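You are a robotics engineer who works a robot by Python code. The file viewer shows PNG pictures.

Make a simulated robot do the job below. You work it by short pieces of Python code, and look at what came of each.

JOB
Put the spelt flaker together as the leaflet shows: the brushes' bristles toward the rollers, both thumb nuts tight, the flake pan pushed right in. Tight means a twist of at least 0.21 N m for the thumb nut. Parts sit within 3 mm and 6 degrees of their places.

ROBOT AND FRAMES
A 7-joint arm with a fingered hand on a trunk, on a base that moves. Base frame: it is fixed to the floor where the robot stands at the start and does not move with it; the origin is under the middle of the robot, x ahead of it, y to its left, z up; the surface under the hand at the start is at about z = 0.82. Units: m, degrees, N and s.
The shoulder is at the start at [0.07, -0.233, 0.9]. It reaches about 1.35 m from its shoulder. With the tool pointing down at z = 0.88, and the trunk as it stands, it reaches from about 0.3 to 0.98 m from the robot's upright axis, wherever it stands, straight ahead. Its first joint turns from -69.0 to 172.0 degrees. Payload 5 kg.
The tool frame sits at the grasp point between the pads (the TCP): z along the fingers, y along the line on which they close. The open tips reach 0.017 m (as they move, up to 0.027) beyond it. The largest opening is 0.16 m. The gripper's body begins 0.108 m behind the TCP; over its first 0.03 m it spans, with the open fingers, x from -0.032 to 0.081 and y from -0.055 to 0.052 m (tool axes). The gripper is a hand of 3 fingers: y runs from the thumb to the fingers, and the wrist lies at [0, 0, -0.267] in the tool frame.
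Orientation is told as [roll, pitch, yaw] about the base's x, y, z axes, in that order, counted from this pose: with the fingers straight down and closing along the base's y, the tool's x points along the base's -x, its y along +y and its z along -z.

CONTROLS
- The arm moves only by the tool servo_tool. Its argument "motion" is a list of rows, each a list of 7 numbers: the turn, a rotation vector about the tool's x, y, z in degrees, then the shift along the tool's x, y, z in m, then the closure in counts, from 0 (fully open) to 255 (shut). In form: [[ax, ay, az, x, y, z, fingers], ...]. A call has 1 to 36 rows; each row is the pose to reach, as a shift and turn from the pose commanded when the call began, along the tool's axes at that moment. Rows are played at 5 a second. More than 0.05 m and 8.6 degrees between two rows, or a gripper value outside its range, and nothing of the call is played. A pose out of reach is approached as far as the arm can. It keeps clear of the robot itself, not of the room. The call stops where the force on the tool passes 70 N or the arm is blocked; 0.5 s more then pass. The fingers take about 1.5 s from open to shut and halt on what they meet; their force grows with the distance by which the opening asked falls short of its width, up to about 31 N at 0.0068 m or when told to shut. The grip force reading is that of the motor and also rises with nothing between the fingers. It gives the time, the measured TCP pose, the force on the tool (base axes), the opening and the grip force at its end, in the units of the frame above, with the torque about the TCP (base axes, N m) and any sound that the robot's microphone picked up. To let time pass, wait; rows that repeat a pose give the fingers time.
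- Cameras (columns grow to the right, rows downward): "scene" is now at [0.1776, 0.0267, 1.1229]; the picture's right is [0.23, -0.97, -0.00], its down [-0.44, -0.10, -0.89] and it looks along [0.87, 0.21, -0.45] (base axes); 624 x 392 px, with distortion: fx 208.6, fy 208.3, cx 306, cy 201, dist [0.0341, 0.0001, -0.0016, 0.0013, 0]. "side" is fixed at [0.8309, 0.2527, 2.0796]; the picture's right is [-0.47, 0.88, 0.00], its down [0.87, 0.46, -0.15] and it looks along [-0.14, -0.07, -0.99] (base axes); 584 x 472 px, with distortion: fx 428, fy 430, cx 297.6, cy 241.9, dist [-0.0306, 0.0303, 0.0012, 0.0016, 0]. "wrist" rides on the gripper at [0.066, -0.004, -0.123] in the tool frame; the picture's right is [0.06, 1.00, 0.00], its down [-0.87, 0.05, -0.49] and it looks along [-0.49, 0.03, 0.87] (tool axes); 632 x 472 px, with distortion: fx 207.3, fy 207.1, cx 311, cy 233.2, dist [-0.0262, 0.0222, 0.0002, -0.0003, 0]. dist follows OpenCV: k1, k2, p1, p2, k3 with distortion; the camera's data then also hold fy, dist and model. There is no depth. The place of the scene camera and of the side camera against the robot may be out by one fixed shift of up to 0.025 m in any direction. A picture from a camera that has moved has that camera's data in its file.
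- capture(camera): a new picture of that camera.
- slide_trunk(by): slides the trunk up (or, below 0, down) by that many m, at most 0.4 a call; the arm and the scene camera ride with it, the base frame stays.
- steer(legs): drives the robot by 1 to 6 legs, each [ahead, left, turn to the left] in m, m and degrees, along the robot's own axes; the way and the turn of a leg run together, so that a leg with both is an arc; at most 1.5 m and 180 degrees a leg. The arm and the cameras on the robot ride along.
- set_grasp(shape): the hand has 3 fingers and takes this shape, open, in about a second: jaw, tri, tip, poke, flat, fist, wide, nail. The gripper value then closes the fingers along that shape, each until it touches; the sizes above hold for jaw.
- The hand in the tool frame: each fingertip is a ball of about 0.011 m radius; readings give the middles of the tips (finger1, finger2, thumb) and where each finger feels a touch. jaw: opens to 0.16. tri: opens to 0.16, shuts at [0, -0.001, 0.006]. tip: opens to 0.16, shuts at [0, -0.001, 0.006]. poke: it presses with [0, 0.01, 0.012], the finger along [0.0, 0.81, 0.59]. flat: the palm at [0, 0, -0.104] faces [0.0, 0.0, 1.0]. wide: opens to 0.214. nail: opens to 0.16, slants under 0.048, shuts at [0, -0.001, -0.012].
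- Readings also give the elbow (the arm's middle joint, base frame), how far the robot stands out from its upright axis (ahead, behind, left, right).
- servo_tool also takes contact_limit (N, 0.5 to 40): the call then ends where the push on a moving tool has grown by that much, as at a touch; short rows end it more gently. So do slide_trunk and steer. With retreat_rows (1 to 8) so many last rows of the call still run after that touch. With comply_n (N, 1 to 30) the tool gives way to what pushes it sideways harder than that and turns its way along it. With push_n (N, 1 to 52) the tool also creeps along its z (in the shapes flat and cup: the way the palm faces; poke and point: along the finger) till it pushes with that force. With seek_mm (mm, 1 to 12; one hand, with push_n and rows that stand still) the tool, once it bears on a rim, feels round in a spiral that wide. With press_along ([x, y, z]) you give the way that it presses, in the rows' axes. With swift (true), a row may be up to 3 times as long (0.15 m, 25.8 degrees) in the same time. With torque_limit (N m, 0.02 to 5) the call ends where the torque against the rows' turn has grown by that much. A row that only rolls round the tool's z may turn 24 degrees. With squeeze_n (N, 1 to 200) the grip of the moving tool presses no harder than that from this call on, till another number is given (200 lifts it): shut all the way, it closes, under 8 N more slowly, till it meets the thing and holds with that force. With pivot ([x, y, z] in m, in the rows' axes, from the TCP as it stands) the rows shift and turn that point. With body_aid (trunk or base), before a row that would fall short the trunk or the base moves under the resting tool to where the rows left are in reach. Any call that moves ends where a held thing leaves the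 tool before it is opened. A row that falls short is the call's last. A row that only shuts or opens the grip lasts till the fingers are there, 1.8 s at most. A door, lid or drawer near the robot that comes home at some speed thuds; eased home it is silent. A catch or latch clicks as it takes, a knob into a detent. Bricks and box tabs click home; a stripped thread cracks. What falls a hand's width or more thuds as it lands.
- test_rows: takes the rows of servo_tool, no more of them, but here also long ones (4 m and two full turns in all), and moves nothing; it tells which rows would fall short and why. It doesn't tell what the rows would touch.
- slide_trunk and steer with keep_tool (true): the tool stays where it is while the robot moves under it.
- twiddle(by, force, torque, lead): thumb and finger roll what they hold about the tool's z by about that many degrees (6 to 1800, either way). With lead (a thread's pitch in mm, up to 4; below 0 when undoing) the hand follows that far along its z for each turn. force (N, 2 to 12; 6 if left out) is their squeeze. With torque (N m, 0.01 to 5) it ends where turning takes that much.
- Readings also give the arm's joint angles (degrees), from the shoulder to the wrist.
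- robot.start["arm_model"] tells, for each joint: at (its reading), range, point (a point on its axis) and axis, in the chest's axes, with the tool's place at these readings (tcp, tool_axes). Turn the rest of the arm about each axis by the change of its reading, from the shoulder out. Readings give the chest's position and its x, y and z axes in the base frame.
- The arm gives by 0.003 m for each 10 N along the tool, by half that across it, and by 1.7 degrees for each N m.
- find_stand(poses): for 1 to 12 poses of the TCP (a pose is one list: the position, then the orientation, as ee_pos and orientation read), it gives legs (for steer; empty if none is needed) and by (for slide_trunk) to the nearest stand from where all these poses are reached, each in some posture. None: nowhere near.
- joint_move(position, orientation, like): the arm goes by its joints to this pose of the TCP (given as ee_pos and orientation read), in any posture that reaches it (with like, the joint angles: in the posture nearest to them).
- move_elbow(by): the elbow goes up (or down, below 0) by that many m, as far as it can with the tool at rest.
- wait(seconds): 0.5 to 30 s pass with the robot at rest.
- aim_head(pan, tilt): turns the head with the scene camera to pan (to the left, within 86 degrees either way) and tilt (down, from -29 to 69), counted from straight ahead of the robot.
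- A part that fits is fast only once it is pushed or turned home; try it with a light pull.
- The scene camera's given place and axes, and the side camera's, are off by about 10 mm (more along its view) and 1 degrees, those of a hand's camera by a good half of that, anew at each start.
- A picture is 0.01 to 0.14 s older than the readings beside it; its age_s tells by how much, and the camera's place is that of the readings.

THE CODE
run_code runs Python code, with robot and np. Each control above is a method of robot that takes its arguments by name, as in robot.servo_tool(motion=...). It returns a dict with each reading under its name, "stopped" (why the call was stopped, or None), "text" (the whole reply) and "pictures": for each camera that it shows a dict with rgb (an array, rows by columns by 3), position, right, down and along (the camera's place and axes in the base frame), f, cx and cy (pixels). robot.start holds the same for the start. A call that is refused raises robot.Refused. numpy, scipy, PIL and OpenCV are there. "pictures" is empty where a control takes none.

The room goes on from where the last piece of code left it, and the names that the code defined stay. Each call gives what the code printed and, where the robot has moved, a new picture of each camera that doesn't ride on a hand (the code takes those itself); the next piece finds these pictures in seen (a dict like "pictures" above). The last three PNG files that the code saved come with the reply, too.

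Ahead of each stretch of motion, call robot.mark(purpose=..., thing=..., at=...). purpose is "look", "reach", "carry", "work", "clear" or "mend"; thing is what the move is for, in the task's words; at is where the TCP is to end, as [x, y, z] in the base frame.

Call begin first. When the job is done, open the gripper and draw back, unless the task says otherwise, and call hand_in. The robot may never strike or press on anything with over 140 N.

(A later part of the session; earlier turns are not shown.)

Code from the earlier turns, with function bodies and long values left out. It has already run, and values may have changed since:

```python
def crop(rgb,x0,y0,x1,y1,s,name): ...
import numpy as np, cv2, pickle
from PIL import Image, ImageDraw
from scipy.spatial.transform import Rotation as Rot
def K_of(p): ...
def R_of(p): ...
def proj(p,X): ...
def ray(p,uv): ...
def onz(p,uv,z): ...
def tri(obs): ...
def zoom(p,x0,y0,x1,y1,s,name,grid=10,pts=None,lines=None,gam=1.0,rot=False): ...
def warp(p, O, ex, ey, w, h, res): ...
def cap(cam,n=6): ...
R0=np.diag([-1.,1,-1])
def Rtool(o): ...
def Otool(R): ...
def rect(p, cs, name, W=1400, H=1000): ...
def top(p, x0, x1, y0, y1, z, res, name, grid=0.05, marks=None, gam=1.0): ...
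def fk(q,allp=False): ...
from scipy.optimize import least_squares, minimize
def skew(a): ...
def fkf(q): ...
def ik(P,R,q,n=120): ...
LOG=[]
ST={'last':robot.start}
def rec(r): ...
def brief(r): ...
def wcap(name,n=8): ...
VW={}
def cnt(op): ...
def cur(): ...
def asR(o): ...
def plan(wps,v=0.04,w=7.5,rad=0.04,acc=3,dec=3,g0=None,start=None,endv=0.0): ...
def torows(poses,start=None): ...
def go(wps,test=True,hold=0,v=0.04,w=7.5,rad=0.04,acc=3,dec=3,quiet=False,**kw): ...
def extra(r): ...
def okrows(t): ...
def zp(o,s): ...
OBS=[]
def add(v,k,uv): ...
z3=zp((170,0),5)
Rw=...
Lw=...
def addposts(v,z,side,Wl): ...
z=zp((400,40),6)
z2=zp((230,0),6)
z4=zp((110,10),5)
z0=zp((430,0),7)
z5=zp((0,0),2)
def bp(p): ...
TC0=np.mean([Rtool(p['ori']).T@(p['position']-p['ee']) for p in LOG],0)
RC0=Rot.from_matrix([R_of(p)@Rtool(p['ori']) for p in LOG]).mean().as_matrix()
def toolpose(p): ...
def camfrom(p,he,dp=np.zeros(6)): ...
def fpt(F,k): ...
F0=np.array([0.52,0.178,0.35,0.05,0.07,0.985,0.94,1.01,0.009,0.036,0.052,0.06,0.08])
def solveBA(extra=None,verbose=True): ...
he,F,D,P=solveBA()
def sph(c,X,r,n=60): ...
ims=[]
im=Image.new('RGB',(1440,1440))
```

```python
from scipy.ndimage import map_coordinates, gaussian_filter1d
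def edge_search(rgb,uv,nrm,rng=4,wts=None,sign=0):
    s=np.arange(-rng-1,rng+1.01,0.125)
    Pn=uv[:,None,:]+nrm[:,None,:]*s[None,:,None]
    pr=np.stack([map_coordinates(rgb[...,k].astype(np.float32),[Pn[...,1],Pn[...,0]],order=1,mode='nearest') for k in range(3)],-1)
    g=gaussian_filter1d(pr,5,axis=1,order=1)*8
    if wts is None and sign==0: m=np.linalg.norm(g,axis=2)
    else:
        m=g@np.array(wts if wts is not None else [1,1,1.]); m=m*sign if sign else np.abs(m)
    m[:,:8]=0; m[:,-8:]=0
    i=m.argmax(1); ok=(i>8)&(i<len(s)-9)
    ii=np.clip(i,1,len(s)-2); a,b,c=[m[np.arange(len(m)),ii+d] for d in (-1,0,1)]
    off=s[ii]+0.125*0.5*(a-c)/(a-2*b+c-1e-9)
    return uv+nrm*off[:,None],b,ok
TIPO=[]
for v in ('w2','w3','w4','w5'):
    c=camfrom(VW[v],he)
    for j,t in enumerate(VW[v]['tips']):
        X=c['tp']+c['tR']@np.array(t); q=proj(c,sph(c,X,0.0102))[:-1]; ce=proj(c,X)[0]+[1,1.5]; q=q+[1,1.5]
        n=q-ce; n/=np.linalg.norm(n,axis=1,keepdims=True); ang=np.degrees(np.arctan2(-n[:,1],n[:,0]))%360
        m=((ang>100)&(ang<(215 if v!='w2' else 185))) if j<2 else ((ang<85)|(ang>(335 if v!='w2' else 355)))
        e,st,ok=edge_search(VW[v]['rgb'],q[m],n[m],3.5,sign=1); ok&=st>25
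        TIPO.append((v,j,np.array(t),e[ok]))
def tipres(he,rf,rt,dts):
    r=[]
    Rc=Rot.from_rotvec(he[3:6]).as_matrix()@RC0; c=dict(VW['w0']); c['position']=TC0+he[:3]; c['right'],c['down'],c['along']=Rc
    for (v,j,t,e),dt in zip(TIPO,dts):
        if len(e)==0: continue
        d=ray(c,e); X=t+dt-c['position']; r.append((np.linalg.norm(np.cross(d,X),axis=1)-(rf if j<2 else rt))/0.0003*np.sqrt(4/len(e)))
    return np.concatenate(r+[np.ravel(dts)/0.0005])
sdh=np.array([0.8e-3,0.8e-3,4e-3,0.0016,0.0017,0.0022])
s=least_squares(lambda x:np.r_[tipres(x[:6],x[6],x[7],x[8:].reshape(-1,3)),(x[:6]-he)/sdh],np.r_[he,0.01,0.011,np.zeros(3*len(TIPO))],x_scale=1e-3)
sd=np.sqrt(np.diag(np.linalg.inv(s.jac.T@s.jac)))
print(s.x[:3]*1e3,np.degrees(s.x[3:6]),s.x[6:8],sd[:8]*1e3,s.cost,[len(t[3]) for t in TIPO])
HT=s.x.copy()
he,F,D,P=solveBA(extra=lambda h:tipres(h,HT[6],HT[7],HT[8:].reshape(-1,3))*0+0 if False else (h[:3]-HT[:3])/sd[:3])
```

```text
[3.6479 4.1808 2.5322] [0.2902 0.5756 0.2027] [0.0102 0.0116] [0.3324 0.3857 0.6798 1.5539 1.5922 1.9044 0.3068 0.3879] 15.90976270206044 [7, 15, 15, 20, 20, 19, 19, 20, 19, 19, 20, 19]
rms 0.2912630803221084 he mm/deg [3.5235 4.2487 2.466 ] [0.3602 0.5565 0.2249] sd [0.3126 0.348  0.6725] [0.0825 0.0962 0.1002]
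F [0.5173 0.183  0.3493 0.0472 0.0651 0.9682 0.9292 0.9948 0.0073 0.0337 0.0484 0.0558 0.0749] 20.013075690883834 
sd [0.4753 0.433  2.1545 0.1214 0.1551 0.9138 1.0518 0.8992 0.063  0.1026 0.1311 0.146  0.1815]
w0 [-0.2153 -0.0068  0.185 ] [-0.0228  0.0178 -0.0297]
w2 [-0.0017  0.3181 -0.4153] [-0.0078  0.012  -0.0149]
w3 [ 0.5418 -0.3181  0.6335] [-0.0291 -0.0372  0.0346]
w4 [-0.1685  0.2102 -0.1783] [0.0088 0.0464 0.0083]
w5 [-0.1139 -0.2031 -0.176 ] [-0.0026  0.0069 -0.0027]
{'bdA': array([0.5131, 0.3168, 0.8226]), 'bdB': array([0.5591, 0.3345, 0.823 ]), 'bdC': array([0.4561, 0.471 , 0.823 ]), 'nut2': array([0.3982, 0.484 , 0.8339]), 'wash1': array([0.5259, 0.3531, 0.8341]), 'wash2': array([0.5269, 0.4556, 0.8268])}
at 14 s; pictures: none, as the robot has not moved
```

```python
lib3=r'''
def Rz(a): 
    a=np.radians(a); return np.array([[np.cos(a),-np.sin(a),0],[np.sin(a),np.cos(a),0],[0,0,1.]])
def m_block(d,up=True):
    L,W,H,b,t,n,dd=d; E=[]; zt=H if up else 0; zn=H-dd if up else dd; zo=0 if up else H
    for sy in (-1,1):
        E.append(([-L,sy*W,zo],[L,sy*W,zo])); E.append(([-n,sy*W,zn],[n,sy*W,zn]))
        for sx in (-1,1):
            E.append(([sx*n,sy*W,zt],[sx*L,sy*W,zt]))
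            for z in (0,H):
                E.append(([sx*L,sy*(W-t),z],[sx*L,sy*W,z])); E.append(([sx*b,sy*(W-t),z],[sx*L,sy*(W-t),z]))
            E.append(([sx*L,sy*W,0],[sx*L,sy*W,H])); E.append(([sx*n,sy*W,zn],[sx*n,sy*W,zt]))
    for sx in (-1,1):
        for z in (0,H): E.append(([sx*b,-W+t,z],[sx*b,W-t,z]))
        E.append(([sx*n,-W,zt],[sx*n,W,zt])); E.append(([sx*n,-W,zn],[sx*n,W,zn]))
    Bx=[([-b,-W,min(zo,zn)],[b,W,max(zo,zn)]),([n,-W,0],[b,W,H]),([-b,-W,0],[-n,W,H])]
    for y0,y1 in ((-W,-W+t),(W-t,W)): Bx+=[([n,y0,0],[L,y1,H]),([-L,y0,0],[-n,y1,H])]
    return np.array(E,float),np.array(Bx,float)
def m_frame(d,slots=True):
    bi,bo,zt,zs,zst,a0,a1,a2,a3,a4=d; A=[-a4,-a3,-a2,-a1,-a0,a0,a1,a2,a3,a4]; E=[];Bx=[]
    for s in (-1,1):
        for i in range(5):
            x0,x1=A[2*i],A[2*i+1]; c=[[x0,s*bi,zt],[x1,s*bi,zt],[x1,s*bo,zt],[x0,s*bo,zt]]
            for k in range(4): E.append((c[k],c[(k+1)%4]))
            Bx.append(([x0,min(s*bi,s*bo),zs],[x1,max(s*bi,s*bo),zt]))
        if slots:
            for i in (1,2):
                for b in (bi,bo): E.append(([A[2*i+1],s*b,zs],[A[2*i+2],s*b,zs]))
        Bx.append(([-a4,min(s*bi,s*bo),zt-0.135],[a4,max(s*bi,s*bo),zs]))
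        m=s*(bi+bo)/2; Bx.append(([-.004,m-.004,zt],[.004,m+.004,zst]))
    return np.array(E,float),np.array(Bx,float)
def hidden(o,X,Bx,eps=3e-4):
    d=X-o; d=np.where(np.abs(d)<1e-12,1e-12,d); h=np.zeros(len(X),bool)
    for lo,hi in Bx:
        t0=(lo+eps-o)/d; t1=(hi-eps-o)/d; tn=np.minimum(t0,t1).max(1); tf=np.maximum(t0,t1).min(1)
        h|=(tn<tf)&(tn<1)&(tf>0)
    return h
def fingmask(c,thr=48,dil=2):
    g=c['rgb']; m=(g.max(2)<thr+22)&(np.abs(g[...,0]-g[...,2])<22)&(g[...,1]-g[...,0]<12)&(g[...,0]<g[...,2]+3)
    m[:185]=False
    m=cv2.morphologyEx(m.astype(np.uint8),cv2.MORPH_OPEN,np.ones((5,5),np.uint8))
    return cv2.dilate(m,np.ones((2*dil+1,2*dil+1),np.uint8))>0
def samples(c,E,Bx,t,R,step=1.5,trim=1.2,occ=(),mask=None):
    I=[];S=[]
    a=proj(c,E[:,0]@R.T+t); b=proj(c,E[:,1]@R.T+t)
    for i in range(len(E)):
        l=np.linalg.norm(b[i]-a[i])
        if l<2.0 or l>2000: continue
        ss=[0.5] if l<2*trim+step else np.linspace(trim/l,1-trim/l,int((l-2*trim)/step)+1)
        I+=[i]*len(ss); S+=list(ss)
    I=np.array(I,int);S=np.array(S); X=E[I,0]*(1-S[:,None])+E[I,1]*S[:,None]
    ok=~hidden(R.T@(c['position']-t),X,Bx); Xw=X@R.T+t
    for (B2,t2,R2) in occ: ok&=~hidden(R2.T@(c['position']-t2),(Xw-t2)@R2,B2,-5e-4)
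    uv=proj(c,Xw); h,w=c['rgb'].shape[:2]; ok&=(uv[:,0]>4)&(uv[:,0]<w-5)&(uv[:,1]>4)&(uv[:,1]<h-5)
    if mask is not None: ok&=~mask[np.clip(np.round(uv[:,1]).astype(int),0,h-1),np.clip(np.round(uv[:,0]).astype(int),0,w-1)]
    d=proj(c,Xw+1e-3*(E[I,1]-E[I,0])@R.T)-uv; d/=np.linalg.norm(d,axis=1,keepdims=True)+1e-12
    return I[ok],S[ok],uv[ok],np.c_[-d[ok,1],d[ok,0]]
def fit(cams,fn,x0,sig,rngs=(3,2,1.5,1.2,1.0),occ=(),thr=4,gam=0.7,usemask=True,verbose=True):
    """fn(x)->E,Bx,t,R ; sig: prior sd (0 = fixed)"""
    x0=np.array(x0,float); sig=np.array(sig,float); fr=sig>0; x=x0.copy()
    masks=[(c['mask'] if 'mask' in c else fingmask(c)) if usemask and 'tp' in c else None for c in cams]; ims=[255*(np.clip(c['rgb'],0,255)/255.)**gam for c in cams]
    for rng in rngs:
        E,Bx,t,R=fn(x); ob=[]
        for c,mk,im in zip(cams,masks,ims):
            I,S,uv,n=samples(c,E,Bx,t,R,occ=occ,mask=mk)
            if len(I)==0: continue
            e,st,ok=edge_search(im,uv,n,rng); ok&=st>thr
            ob.append((c,I[ok],S[ok],e[ok],n[ok],np.minimum(1,st[ok]/20)**0.5))
        def res(y):
            xx=x0.copy(); xx[fr]=x0[fr]+y*sig[fr]; E,Bx,t,R=fn(xx); r=[]
            for c,I,S,e,n,w in ob:
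                X=E[I,0]*(1-S[:,None])+E[I,1]*S[:,None]; r.append(((proj(c,X@R.T+t)-e)*n).sum(1)*w/0.5)
            return np.concatenate(r+[y])
        s=least_squares(res,(x[fr]-x0[fr])/sig[fr],loss='soft_l1',f_scale=1.0,diff_step=None); x[fr]=x0[fr]+s.x*sig[fr]
    sd=np.zeros(len(x)); sd[fr]=np.sqrt(np.diag(np.linalg.inv(s.jac.T@s.jac)))*sig[fr]
    if verbose: print('fit n',len(s.fun),'rms px %.2f'%(0.5*np.sqrt(np.mean(s.fun**2))),'x',x,'sd',sd)
    return x
def show(c,models,name=None,pad=12,size=700,occ=(),gam=0.7,box=None):
    pts=[]
    for E,Bx,t,R in models: pts.append(samples(c,E,Bx,t,R,step=0.7,trim=0,occ=occ)[2])
    a=np.concatenate(pts); lo=a.min(0)-pad; hi=a.max(0)+pad
    if box is not None: lo=np.array(box[:2]); hi=np.array(box[2:])
    x0,y0=max(0,int(lo[0])),max(0,int(lo[1])); s=max(1,int(size/max(hi-lo)))
    import io,contextlib
    with contextlib.redirect_stdout(io.StringIO()): im=zoom(c,x0,y0,hi[0],hi[1],s,None,gam=gam)
    d=ImageDraw.Draw(im)
    for k,P_ in enumerate(pts):
        for u,v in P_:
            X,Y=(u-x0+.5)*s,(v-y0+.5)*s; d.rectangle([X-0.5,Y-0.5,X+0.5,Y+0.5],fill=[(255,0,0),(0,255,0),(0,255,255),(255,255,0)][k%4])
    if name: im.save(name)
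    return im
def sheet(ims,name,cols=2):
    w=max(i.size[0] for i in ims); h=max(i.size[1] for i in ims); im=Image.new('RGB',(w*min(cols,len(ims)),h*((len(ims)+cols-1)//cols)))
    for k,q in enumerate(ims): im.paste(q,((k%cols)*w,(k//cols)*h))
    im.save(name)
'''
open('lib3.py','w').write(lib3); exec(lib3)
def CV(v): return camfrom(VW[v],he,D.get(v,np.zeros(6)))
def blockfn(up): return lambda x:(*m_block(x[4:11],up),x[:3],Rz(x[3]))
c=CV('w5'); z=zp((240,90),7)
q=onz(c,[z(400,662),z(598,662),z(405,908),z(592,908)],0.834); print(q,q.mean(0))
x0=np.r_[q.mean(0)[:2],0.819,129,0.0175,0.0125,0.015,0.0125,0.003,0.007,0.005]
xb=fit([CV('w5'),CV('w4'),CV('w3')],blockfn(True),x0,[.003,.003,.003,5]+[.002]*7)
sheet([show(CV(v),[blockfn(True)(xb)]) for v in ('w5','w4','w3')],'a.png')
```

```text
[[0.3547 0.4283 0.834 ]
 [0.3367 0.4098 0.834 ]
 [0.3296 0.4537 0.834 ]
 [0.3111 0.4346 0.834 ]] [0.333  0.4316 0.834 ]
fit n 454 rms px 0.32 x [  0.3343   0.4305   0.8196 135.4299   0.0174   0.0125   0.0179   0.0127   0.0028   0.0066   0.0003] sd [0.0001 0.0001 0.0003 0.207  0.0002 0.0001 0.0003 0.0001 0.0002 0.0001 0.0002]
at 14 s; pictures: a.png
```

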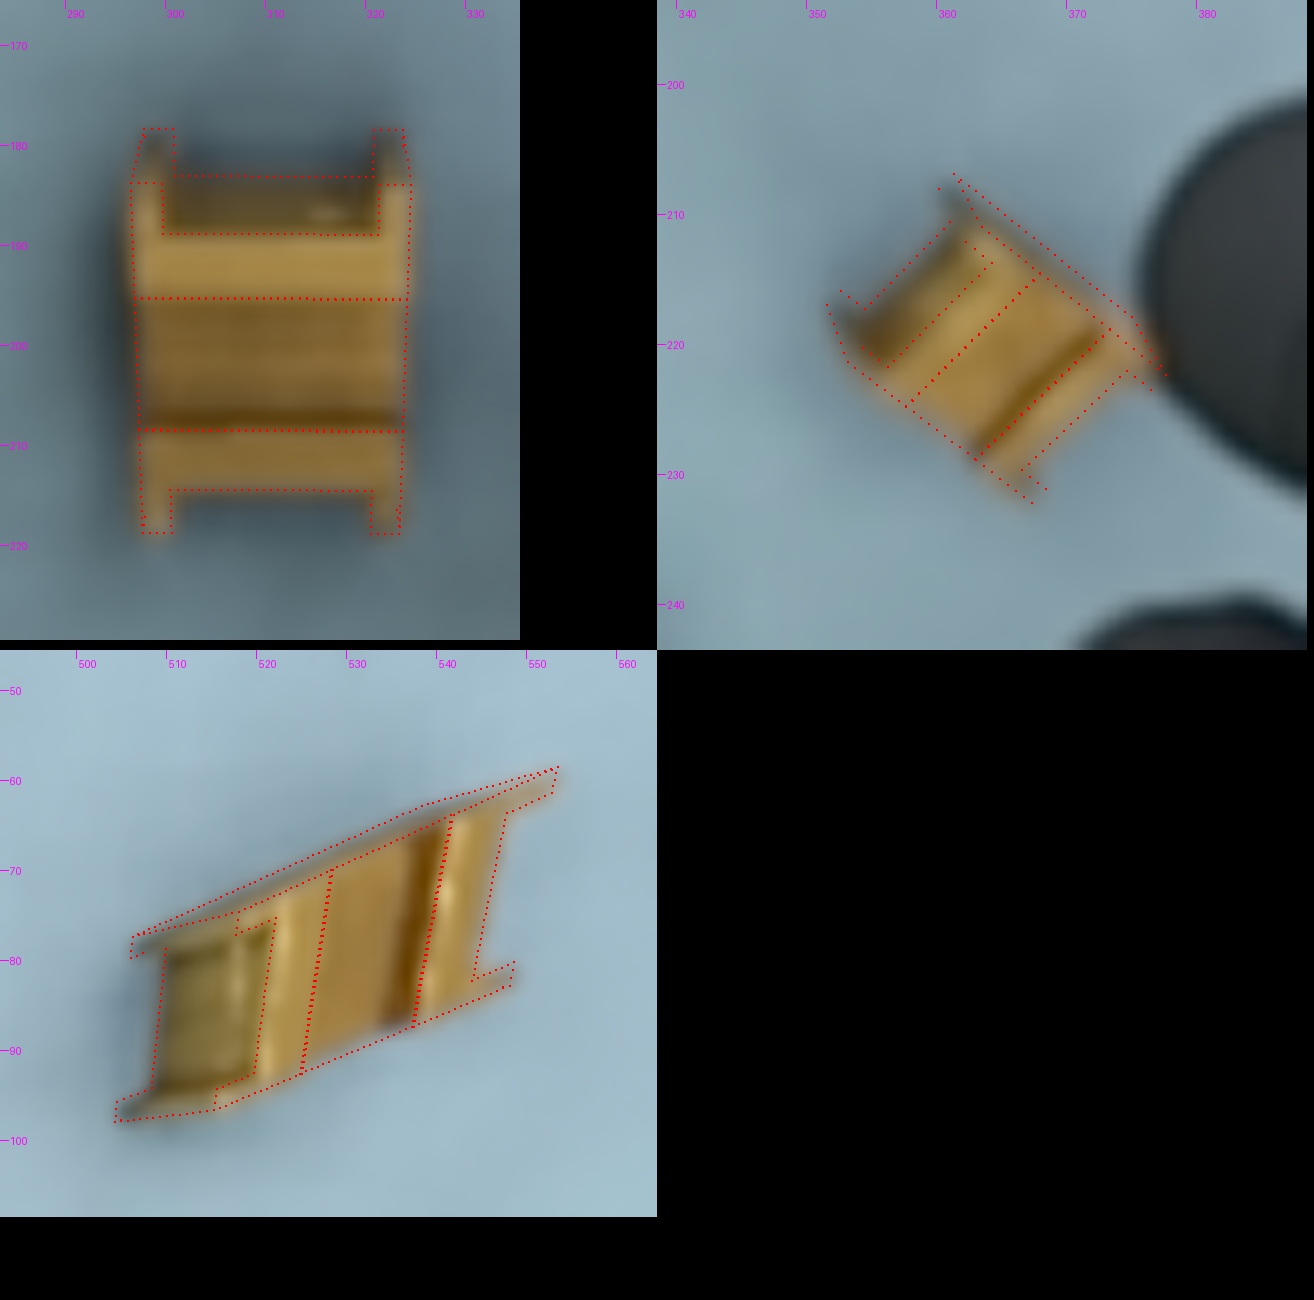

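```python
DB=np.array([0.0174,0.0125,0.018,0.0127,0.0028,0.0066,0.006]); ZT=0.8196
def cur():
    if ST.get('est') is not None and ST['est'][0] is ST['last']: return ST['est'][1].copy(),ST['est'][2].copy()
    r=ST['last']; return np.array(r['ee_pos'],float),Rtool(r['orientation'])
def setest(c): ST['est']=(ST['last'],c['tp'].copy(),c['tR'].copy())
def grip(g=255,n=1,**kw):
    r=rec(robot.servo_tool(motion=[[0,0,0,0,0,0,float(g)]]*n,**kw)); ST['g']=g; brief(r); extra(r); return r
setest(CV('w5')); print(cur())
r=go([([0.3343,0.4305,0.8382],135.4,cnt(0.042))],v=0.025)
p=wcap('w6')
r=grip(255,squeeze_n=12)
p=wcap('w7')
sheet([zoom(VW[v],250,175,370,285,6,None,gam=0.7) for v in ('w6','w7')],'a.png')
```

```text
(array([0.3363, 0.4304, 0.9003]), array([[ 0.6688, -0.7435, -0.0017],
       [-0.7434, -0.6688,  0.006 ],
       [-0.0056, -0.0028, -1.    ]]))
t 15.2 pos [0.3343, 0.431, 0.8381] ori [0.2, -0.1, 135.2] F [-0.2, -0.5, 4.1] M [0.01, -0.01, -0.03] open 0.0412 grip 0.0 stop: None
    fingertips: [[0.0152, 0.0297, 0.006], [-0.0156, 0.03, 0.0049], [-0.0001, -0.0311, 0.004]]
    touch: [[0.0172, 0.0279, 0.0174], [-0.0123, 0.0283, 0.0186], [0.0006, -0.0354, 0.0173]]
    joint angles: [132.0, -1.6, -114.8, 132.9, -43.8, 15.5, 11.1]
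    joints allow a turn about the tool's z of: [160.0, -180.0]
t 15.9 pos [0.336, 0.4323, 0.8381] ori [-0.1, -0.1, 135.2] F [2.4, 1.9, 5.2] M [0.14, -0.19, 0.02] open 0.0261 grip 0.0 stop: None
    mean force: [0.63, 0.2, 5.62]
    fingertips: [[0.0143, 0.0243, 0.0061], [-0.0148, 0.0237, 0.007], [-0.0002, -0.0258, 0.0047]]
    touch: [-, -, [0.0015, -0.0291, 0.0186]]
    joint angles: [132.1, -1.6, -114.8, 132.9, -43.8, 15.3, 11.2]
    joints allow a turn about the tool's z of: [160.0, -180.0]
None origin 250 175 scale 6 (u=x0+X/s-.5)
None origin 250 175 scale 6 (u=x0+X/s-.5)
at 16 s; pictures: scene, side, a.png
```

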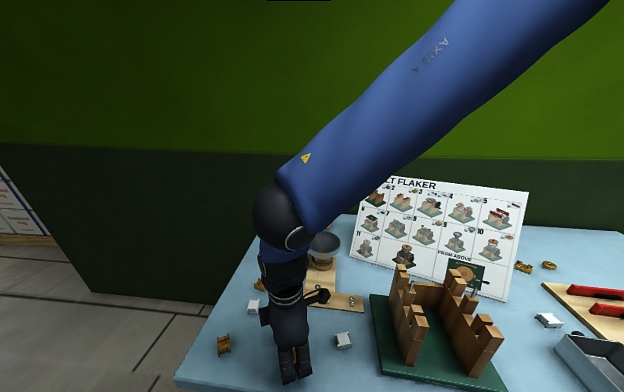

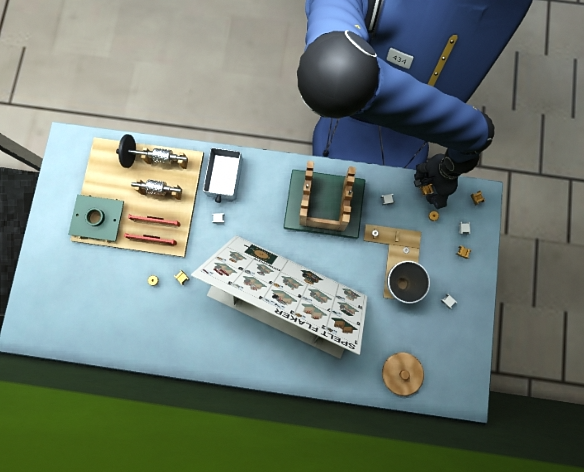

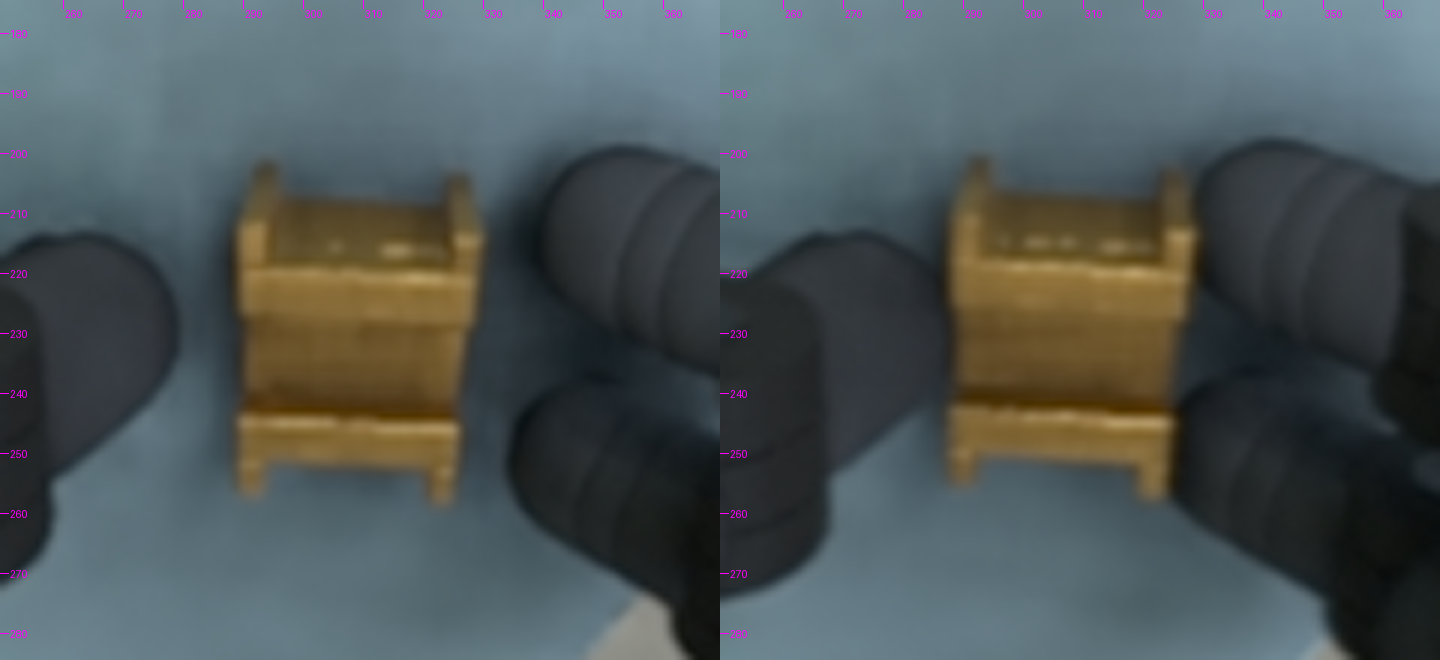

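```python
r=rec(robot.servo_tool(motion=[[0,0,0,0,0,-0.001,255]]*3,squeeze_n=12)); brief(r); extra(r)
p=wcap('w8')
for v in ('w6','w8'):
    x=fit([CV(v)],blockfn(True),np.r_[xb[:4],DB],[.003,.003,.003,5]+[0]*7); c=CV(v); print(v,c['tp'],'in tool',c['tR'].T@(x[:3]-c['tp']))
x=fit([CV('w8')],blockfn(True),np.r_[xb[:4],DB],[.003,.003,.003,5]+[0.001]*7)
show(CV('w8'),[blockfn(True)(x)],'a.png')
```

```text
t 16.7 pos [0.336, 0.4322, 0.8377] ori [0.0, -0.1, 135.2] F [0.5, 0.4, 2.6] M [0.04, -0.04, 0.0] open 0.0213 grip 12.0 stop: None
    mean force: [0.47, 0.73, 2.94]
    fingertips: [[0.0153, 0.0192, 0.0061], [-0.0153, 0.0202, 0.0071], [0.0, -0.023, 0.0054]]
    touch: [[0.0167, 0.0118, 0.0074], [-0.0156, 0.0115, 0.0072], [-0.0002, -0.0154, 0.0069]]
    joint angles: [132.0, -1.6, -114.8, 132.9, -43.8, 15.4, 11.1]
    joints allow a turn about the tool's z of: [160.0, -180.0]
fit n 184 rms px 0.29 x [  0.3336   0.4306   0.8216 135.6078   0.0174   0.0125   0.018    0.0127   0.0028   0.0066   0.006 ] sd [0.0001 0.0001 0.0003 0.2    0.     0.     0.     0.     0.     0.     0.    ]
w6 [0.3347 0.4307 0.8387] in tool [-0.0006  0.0007  0.0172]
fit n 146 rms px 0.37 x [  0.334    0.4309   0.8207 135.2262   0.0174   0.0125   0.018    0.0127   0.0028   0.0066   0.006 ] sd [0.0002 0.0002 0.0005 0.3171 0.     0.     0.     0.     0.     0.     0.    ]
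w8 [0.3357 0.4321 0.8381] in tool [-0.0003  0.002   0.0174]
fit n 152 rms px 0.31 x [  0.3333   0.4301   0.8203 135.1583   0.0168   0.0137   0.0185   0.0126   0.0046   0.0064   0.005 ] sd [0.001  0.0009 0.0025 0.3387 0.0004 0.0003 0.0004 0.0002 0.0004 0.0001 0.0003]
at 17 s; pictures: scene, side, a.png
```

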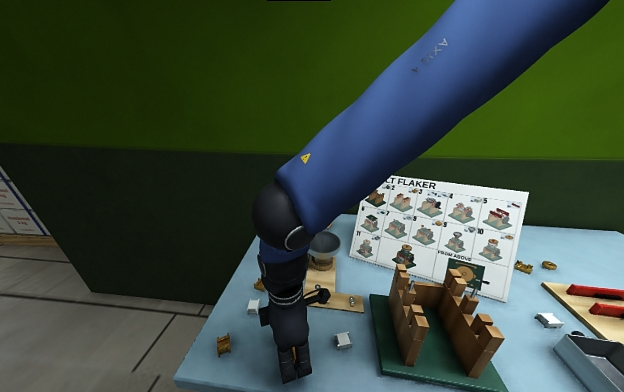

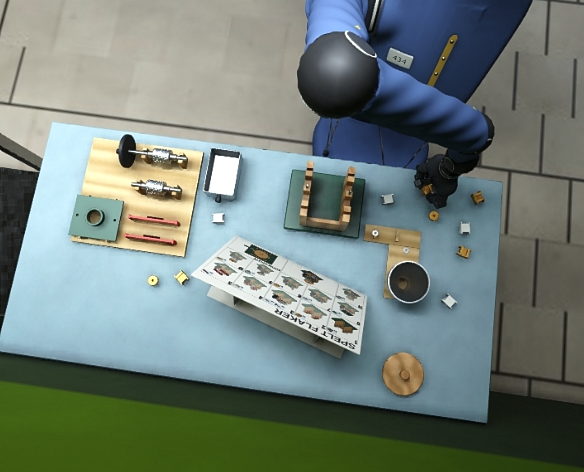

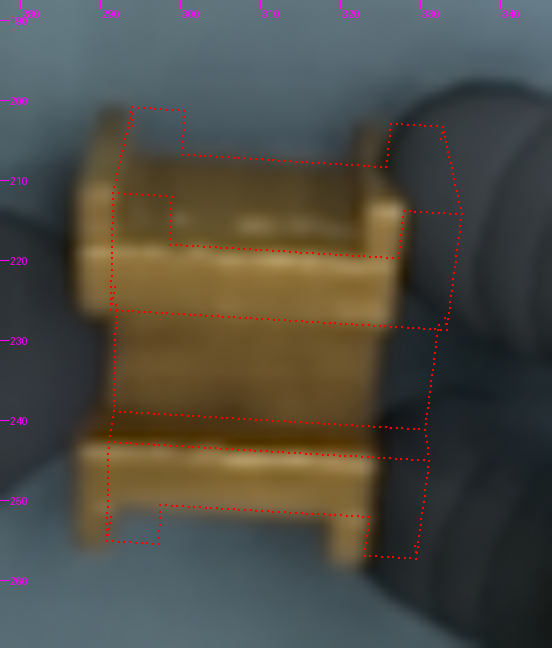

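```python
framefn=lambda x:(*m_frame(x[4:14]),np.array([x[0],x[1],x[2]]),Rz(x[3]))
XF=fit([CV('w2'),CV('w3'),CV('w4')],framefn,np.r_[F[0],F[1],0,np.degrees(F[2]),F[3:]],[.002,.002,0,1]+[.001]*10,rngs=(1.5,1.2,1.0))
def FP(a,b,z): return XF[:3]*[1,1,0]+Rz(XF[3])@np.array([a,b,z])
SA=(XF[9]+XF[10])/2; SB=(XF[4]+XF[5])/2; ZP=XF[6]; ZS=XF[7]; YF=XF[3]; print(SA,SB,ZP,ZS,YF)
def GC(p):
    q=dict(p); q['tp']=np.zeros(3); q['tR']=R0; q['position']=R0@(TC0+he[:3]); q['right'],q['down'],q['along']=Rot.from_rotvec(he[3:6]).as_matrix()@RC0@R0.T; return q
def poseof(x): return np.array(x[:3]),Rz(x[3])@Rot.from_rotvec(np.radians([x[4],x[5],0])).as_matrix()
def score(c,model,gam=0.7):
    I,S,uv,n=samples(c,*model,mask=fingmask(c) if 'mask' not in c else c['mask'])
    im=255*(np.clip(c['rgb'],0,255)/255.)**gam
    f=lambda P_:np.stack([map_coordinates(im[...,k],[P_[:,1],P_[:,0]],order=1) for k in range(3)],1)
    return np.minimum(np.linalg.norm(f(uv+0.7*n)-f(uv-0.7*n),axis=1),40).mean()
def search(c,fn,x0,grid):
    import itertools
    c=dict(c); c['mask']=c.get('mask',fingmask(c)); best=None
    for dd in itertools.product(*[g for _,g in grid]):
        x=np.array(x0,float)
        for (i,_),e in zip(grid,dd): x[i]+=e
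        s=score(c,fn(x))
        if best is None or s>best[0]: best=(s,x)
    return best[1]
def inhand(p,mod,x0,sig=(.002,.002,.001,2,2,2),srch=True):
    c=GC(p); fn=lambda x:(*mod,*poseof(x))
    if srch: x0=search(c,fn,x0,[(0,np.arange(-3,3.1,0.75)*1e-3),(1,np.arange(-3,3.1,0.75)*1e-3)])
    x=fit([c],fn,x0,sig,rngs=(1.5,1.2,1.0)); return x,show(c,[fn(x)])
xh,im=inhand(VW['w8'],m_block(DB),[0,-0.001,-0.0172,0,0,0]); im.save('b.png')
robot.mark(purpose='carry',thing='brass bearing to the left front slot',at=list(FP(-SA,SB,ZS+0.017)))
p0,_=cur(); tg=FP(-SA,SB,ZP+0.017+0.012)
r=go([(p0+[0,0,0.06],135.4),(FP(-0.06,0.16,1.045),170),(tg+[0,0,0.05],YF+180),(tg,YF+180)])
p=wcap('w9'); zoom(p,160,60,460,330,4,'a.png',gam=0.7)
```

```text
fit n 1232 rms px 0.26 x [ 0.5174  0.1829  0.     19.9967  0.0473  0.0652  0.9684  0.9278  0.9948  0.0074  0.0338  0.0486  0.0558  0.0751] sd [0.     0.     0.     0.0173 0.     0.     0.0001 0.0002 0.001  0.0001 0.     0.0001 0.0001 0.0001]
0.020574303723100675 0.056227428340840824 0.9683523934173763 0.9278287072735741 19.99665445994093
fit n 169 rms px 0.31 x [ 0.     -0.0009 -0.0171 -0.2251 -1.126   0.4399] sd [0.0002 0.0002 0.0004 0.2977 0.5647 0.3216]
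t 20.0 pos [0.4802, 0.23, 0.9987] ori [0.2, -0.3, -159.8] F [-0.2, 0.2, -0.6] M [0.01, -0.02, 0.02] open 0.0208 grip 12.1 stop: None
    fingertips: [[0.0153, 0.0192, 0.0061], [-0.0153, 0.0202, 0.0071], [-0.0003, -0.0224, 0.0048]]
    touch: [[0.0147, 0.0111, 0.0061], [-0.015, 0.012, 0.0059], [0.0002, -0.0135, 0.0056]]
    joint angles: [144.8, 30.4, -119.3, 135.8, -58.1, 33.3, -82.9]
    joints allow a turn about the tool's z of: [250.0, -90.0]
a.png origin 160 60 scale 4 (u=x0+X/s-.5)
at 20 s; pictures: scene, side, b.png, a.png
```

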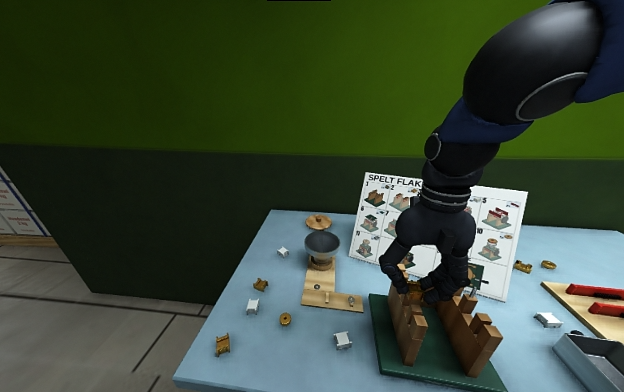

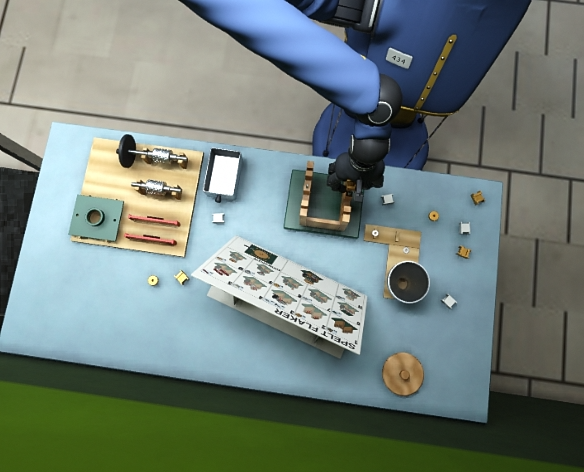

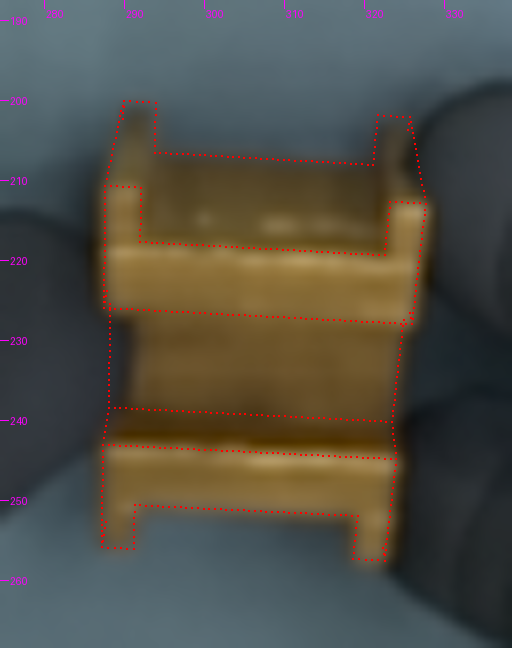

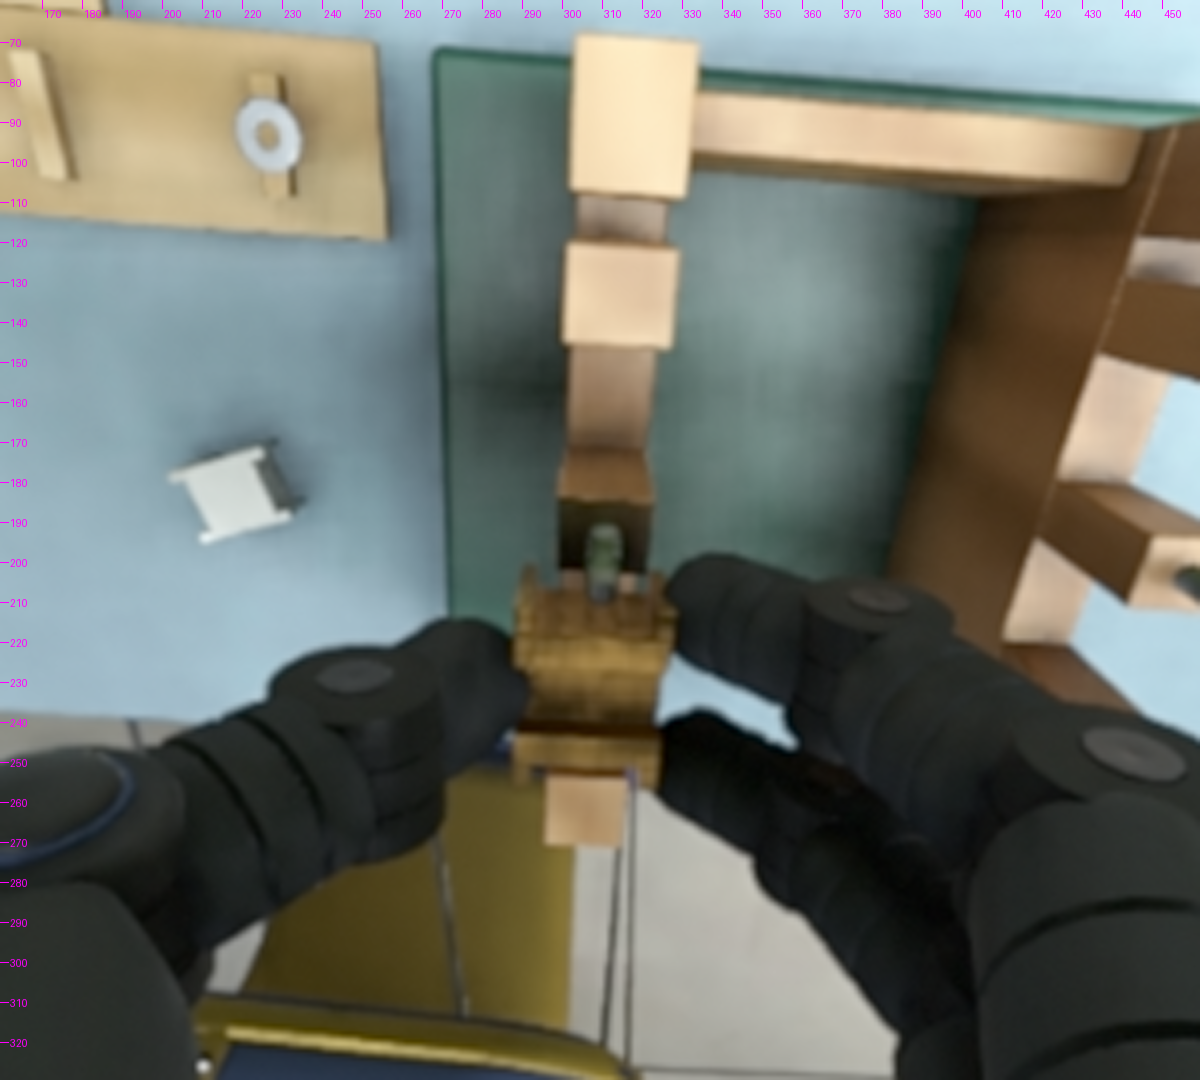

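```python
FM=m_frame(XF[4:14]); FT=XF[:3]*[1,1,0]; FR=Rz(XF[3])
def localize(v,occ_in_hand=None,model=None,occ=(),sig=(.0015,.0015,.0015,0.25,0.12,0.12),srch=True,verbose=True):
    """pose of the view against the frame; stores D[v]"""
    mod=model or FM; c=camfrom(VW[v],he); piv=c['tp']
    def fn(x):  # the world moved by x about the TCP
        dR=Rot.from_rotvec(np.radians([x[4],x[5],x[3]])).as_matrix()
        return (*mod,dR@(FT-piv)+piv+x[:3],dR@FR)
    oc=list(occ)
    if occ_in_hand is not None:
        m,xh_=occ_in_hand; t,R=poseof(xh_); G=c['tR']@R0.T; oc.append((m[1],c['tp']+G@t,G@R))
    x=fit([c],fn,np.zeros(6),sig,rngs=(4,2.5,1.5,1.2),occ=oc,verbose=verbose)
    dR=Rot.from_rotvec(np.radians([x[4],x[5],x[3]]))
    D[v]=np.r_[-dR.inv().apply(x[:3]),-dR.as_rotvec()]
    return CV(v),oc
def partworld(c,xh_):
    t,R=poseof(xh_); G=c['tR']@R0.T; return c['tp']+G@t,G@R
def inF(P): return FR.T@(np.array(P)-FT)
def tool_for(xh_,Pw,Rw):
    t,R=poseof(xh_); G=Rw@R.T; return Pw-G@t,G@R0
MB=m_block(DB)
xh,im=inhand(VW['w9'],MB,xh,sig=(.001,.001,.0005,1,1,1))
c,oc=localize('w9',(MB,xh)); t,R=partworld(c,xh); print('D',D['w9'],'bearing in frame',inF(t),np.degrees(Rot.from_matrix(FR.T@R@Rz(180)).as_rotvec()),'want',-SA,SB)
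im.save('a.png'); show(c,[(*FM,FT,FR),(*MB,t,R)],'b.png',occ=oc,size=1300)
```

```text
fit n 180 rms px 0.39 x [ 0.     -0.0006 -0.0172  0.1118 -1.5136  1.1041] sd [0.0002 0.0002 0.0003 0.2814 0.5283 0.3939]
fit n 543 rms px 0.35 x [-0.0009 -0.0008  0.001   0.042   0.0614 -0.0212] sd [0.0001 0.0001 0.0001 0.0257 0.057  0.0577]
D [ 0.0009  0.0008 -0.001  -0.0011  0.0004 -0.0007] bearing in frame [-0.0181  0.0577  0.9814] [ 1.198  -0.7304  0.3262] want -0.020574303723100675 0.056227428340840824
at 20 s; pictures: a.png, b.png
```

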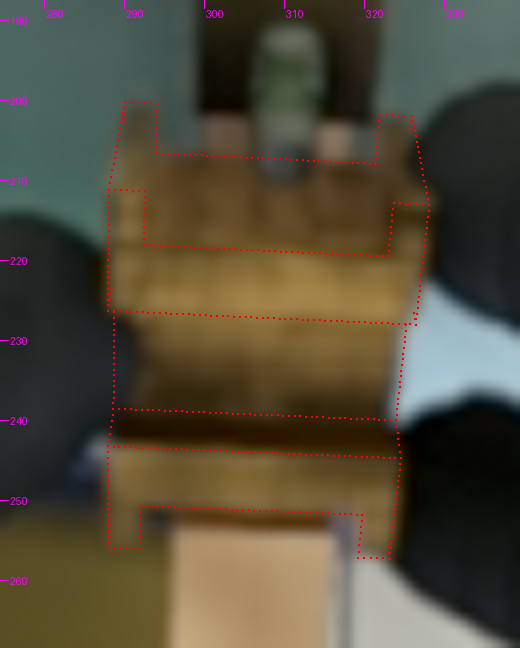

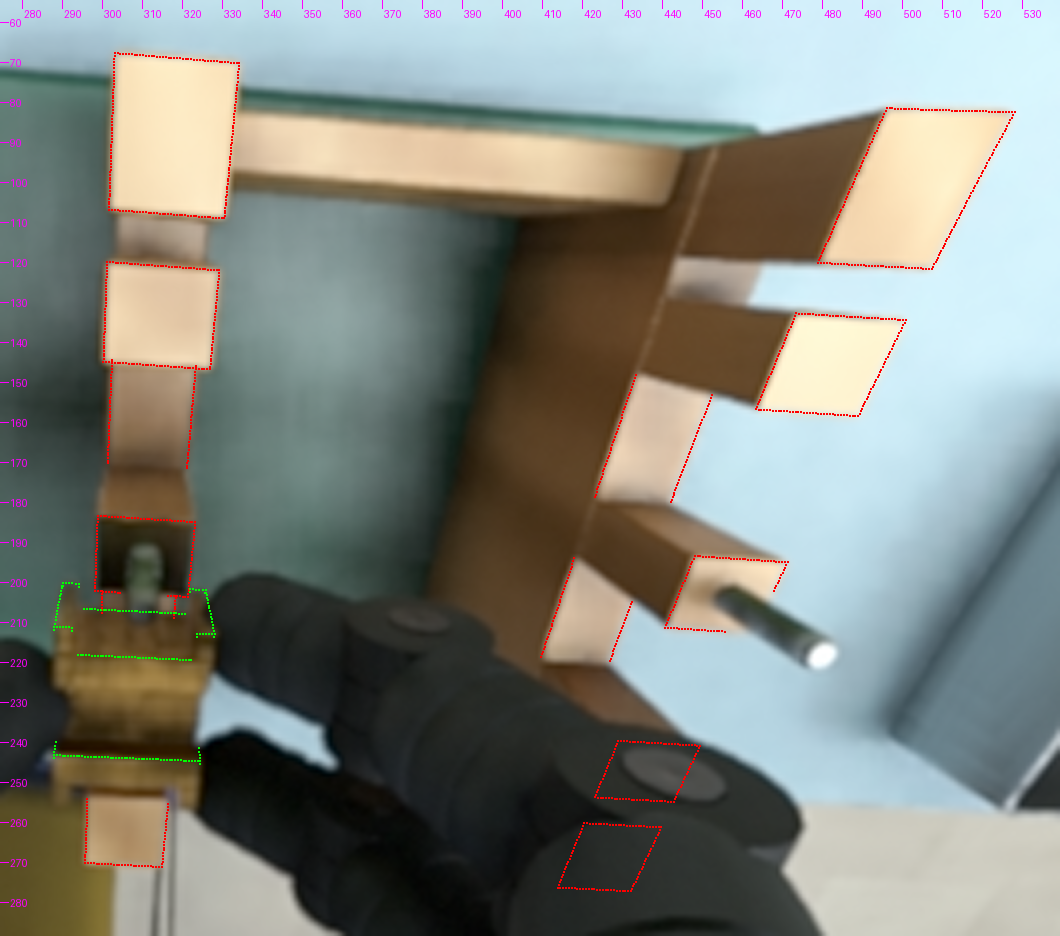

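```python
xh,im=inhand(VW['w9'],MB,[0,-0.0008,-0.0172,0,0,0],sig=(.001,.001,.0003,1,.3,.3),srch=False)
setest(c)
tp,tR=tool_for(xh,FP(-SA,SB,ZP+0.002),Rz(YF+180)); print(tp,Otool(tR),c['tp'],Otool(c['tR']))
r=go([(tp,tR)],v=0.01,acc=1,dec=1)
p=wcap('w10')
xh,im=inhand(p,MB,xh,sig=(.001,.001,.0003,1,.3,.3),srch=False)
c,oc=localize('w10',(MB,xh)); t,R=partworld(c,xh); print('D',D['w10'],'bearing in frame',inF(t),np.degrees(Rot.from_matrix(FR.T@R@Rz(180)).as_rotvec()),'want',-SA,SB)
sheet([im,zoom(p,275,175,345,285,8,None,gam=0.6)],'a.png')
```

```text
fit n 176 rms px 0.36 x [ 0.0002 -0.0003 -0.0173  0.5397 -0.2668  0.341 ] sd [0.0002 0.0001 0.0002 0.2484 0.3699 0.337 ]
[0.4792 0.2286 0.9876] [   0.27     -0.3385 -160.5439] [0.481  0.2305 0.9987] [   0.3184   -0.3696 -159.7881]
t 20.8 pos [0.4771, 0.2271, 0.9879] ori [0.2, -0.1, -160.6] F [-0.2, -0.1, -1.0] M [0.03, 0.02, -0.01] open 0.0209 grip 12.0 stop: None
    fingertips: [[0.0153, 0.0192, 0.0061], [-0.0142, 0.0199, 0.0077], [-0.0003, -0.0224, 0.0048]]
    touch: [[0.0147, 0.0119, 0.006], [-0.0151, 0.0122, 0.0062], [-0.0005, -0.013, 0.0053]]
    joint angles: [143.8, 30.7, -119.5, 136.7, -57.9, 31.7, -81.5]
    joints allow a turn about the tool's z of: [250.0, -90.0]
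fit n 176 rms px 0.39 x [ 0.0005 -0.0005 -0.0178 -0.1063 -0.5336  0.7974] sd [0.0002 0.0001 0.0004 0.2511 0.363  0.3532]
fit n 600 rms px 0.33 x [-0.0017 -0.0009  0.0012  0.1042  0.0086  0.0302] sd [0.     0.     0.0001 0.0206 0.0494 0.0488]
D [ 0.0017  0.0009 -0.0012 -0.0001 -0.0005 -0.0018] bearing in frame [-0.0207  0.0556  0.969 ] [ 0.2953 -0.6799 -0.7978] want -0.020574303723100675 0.056227428340840824
None origin 275 175 scale 8 (u=x0+X/s-.5)
at 21 s; pictures: scene, side, a.png
```

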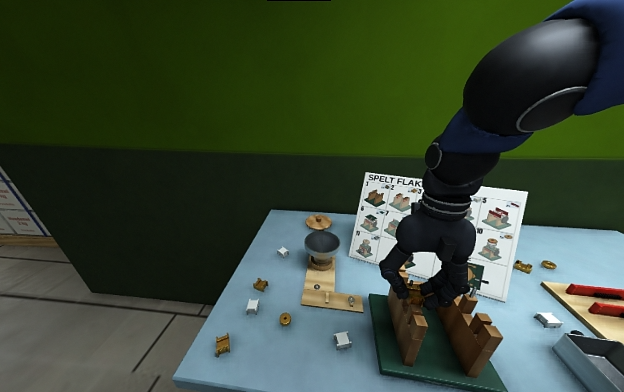

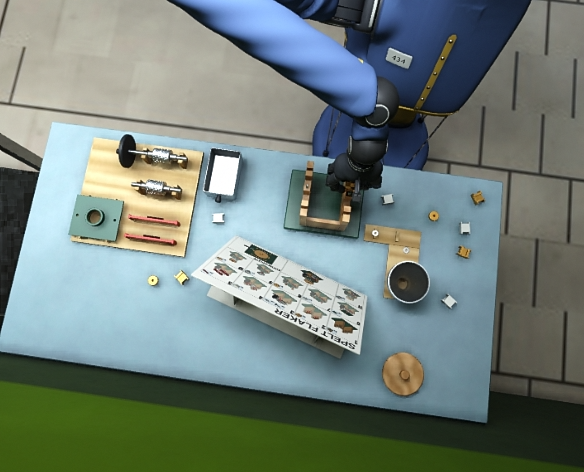

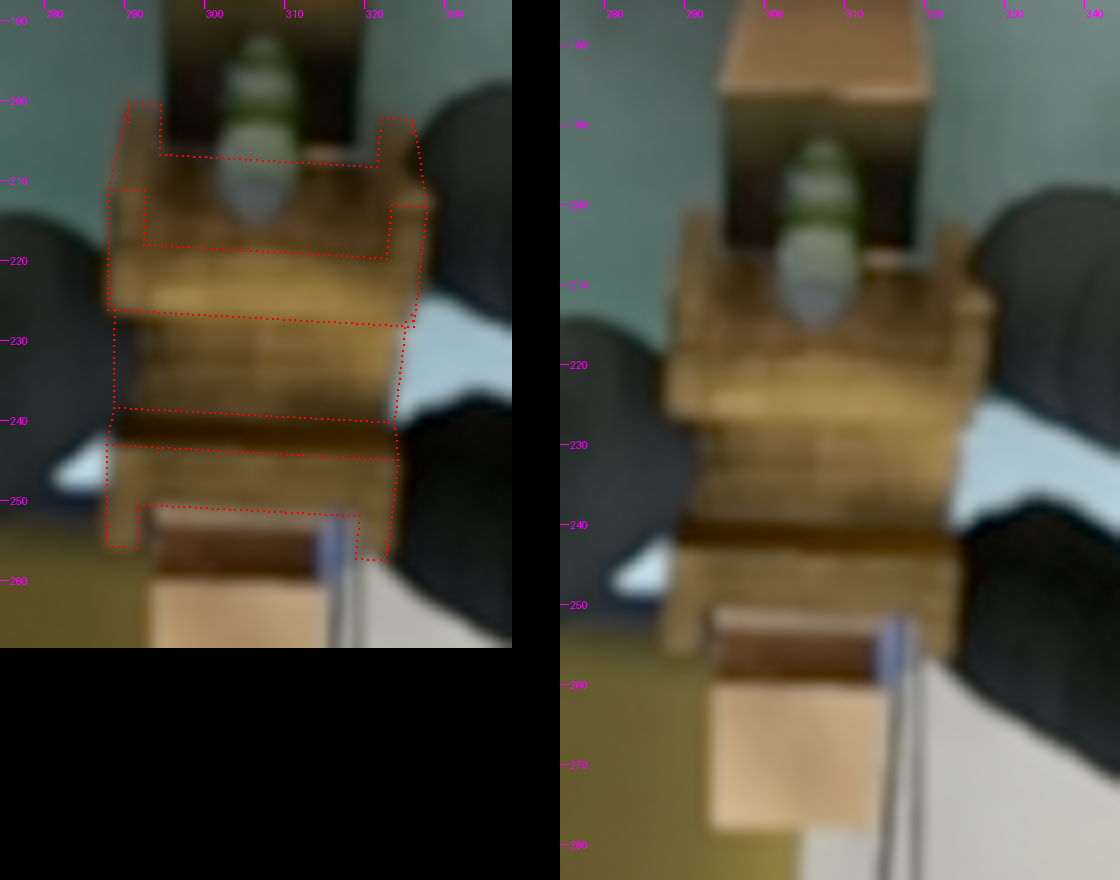

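```python
setest(c)
xh[3]=0.1
tp,tR=tool_for(xh,FP(-SA,SB+0.0001,ZP+0.0005),Rz(YF+180)@poseof([0,0,0,0,xh[4],xh[5]])[1]); print(tp,Otool(tR))
r=go([(tp,tR),(tp-[0,0,ZP+0.0005-ZS+0.002],tR)],v=0.005,acc=2,dec=1,rad=0,contact_limit=5)
p=wcap('w11'); c,oc=localize('w11',(MB,xh)); xh2,im=inhand(p,MB,xh,srch=False); t,R=partworld(c,xh2); print('bearing in frame',inF(t),np.degrees(Rot.from_matrix(FR.T@R@Rz(180)).as_rotvec()),'want',-SA,SB,ZS)
sheet([im,zoom(p,275,175,345,285,8,None,gam=0.6)],'a.png')
```

```text
[0.4794 0.2286 0.9867] [   0.        0.     -160.1033]
t 22.6 pos [0.4762, 0.2292, 0.9683] ori [0.2, 0.0, -160.2] F [3.6, -2.1, -2.7] M [-0.07, -0.04, 0.0] open 0.0203 grip 12.2 stop: stopped in row 7: the force on the tool changed by as much as was asked; the commanded pose now lies on the row's line, as far along as the tool got
    fingertips: [[0.0153, 0.0192, 0.0061], [-0.0142, 0.0199, 0.0077], [-0.0003, -0.0224, 0.0048]]
    touch: [[0.0141, 0.0117, 0.0061], [-0.0147, 0.0123, 0.0059], [-0.0002, -0.0131, 0.0051]]
    joint angles: [142.0, 30.3, -119.7, 137.5, -57.6, 29.3, -81.2]
    joints allow a turn about the tool's z of: [250.0, -90.0]
    stopped in row 7: the force on the tool changed by as much as was asked; the commanded pose now lies on the row's line, as far along as the tool got
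fit n 748 rms px 0.35 x [-0.0012  0.      0.0011  0.0756  0.0951 -0.022 ] sd [0.     0.     0.0001 0.0156 0.0413 0.036 ]
fit n 158 rms px 0.33 x [ 0.0007 -0.0001 -0.0188  0.7634 -0.4718  0.4894] sd [0.0003 0.0002 0.0004 0.3247 0.5537 0.4451]
bearing in frame [-0.0216  0.0567  0.948 ] [ 0.1668 -0.3985  0.5642] want -0.020574303723100675 0.056227428340840824 0.9278287072735741
None origin 275 175 scale 8 (u=x0+X/s-.5)
at 23 s; pictures: scene, side, a.png
```

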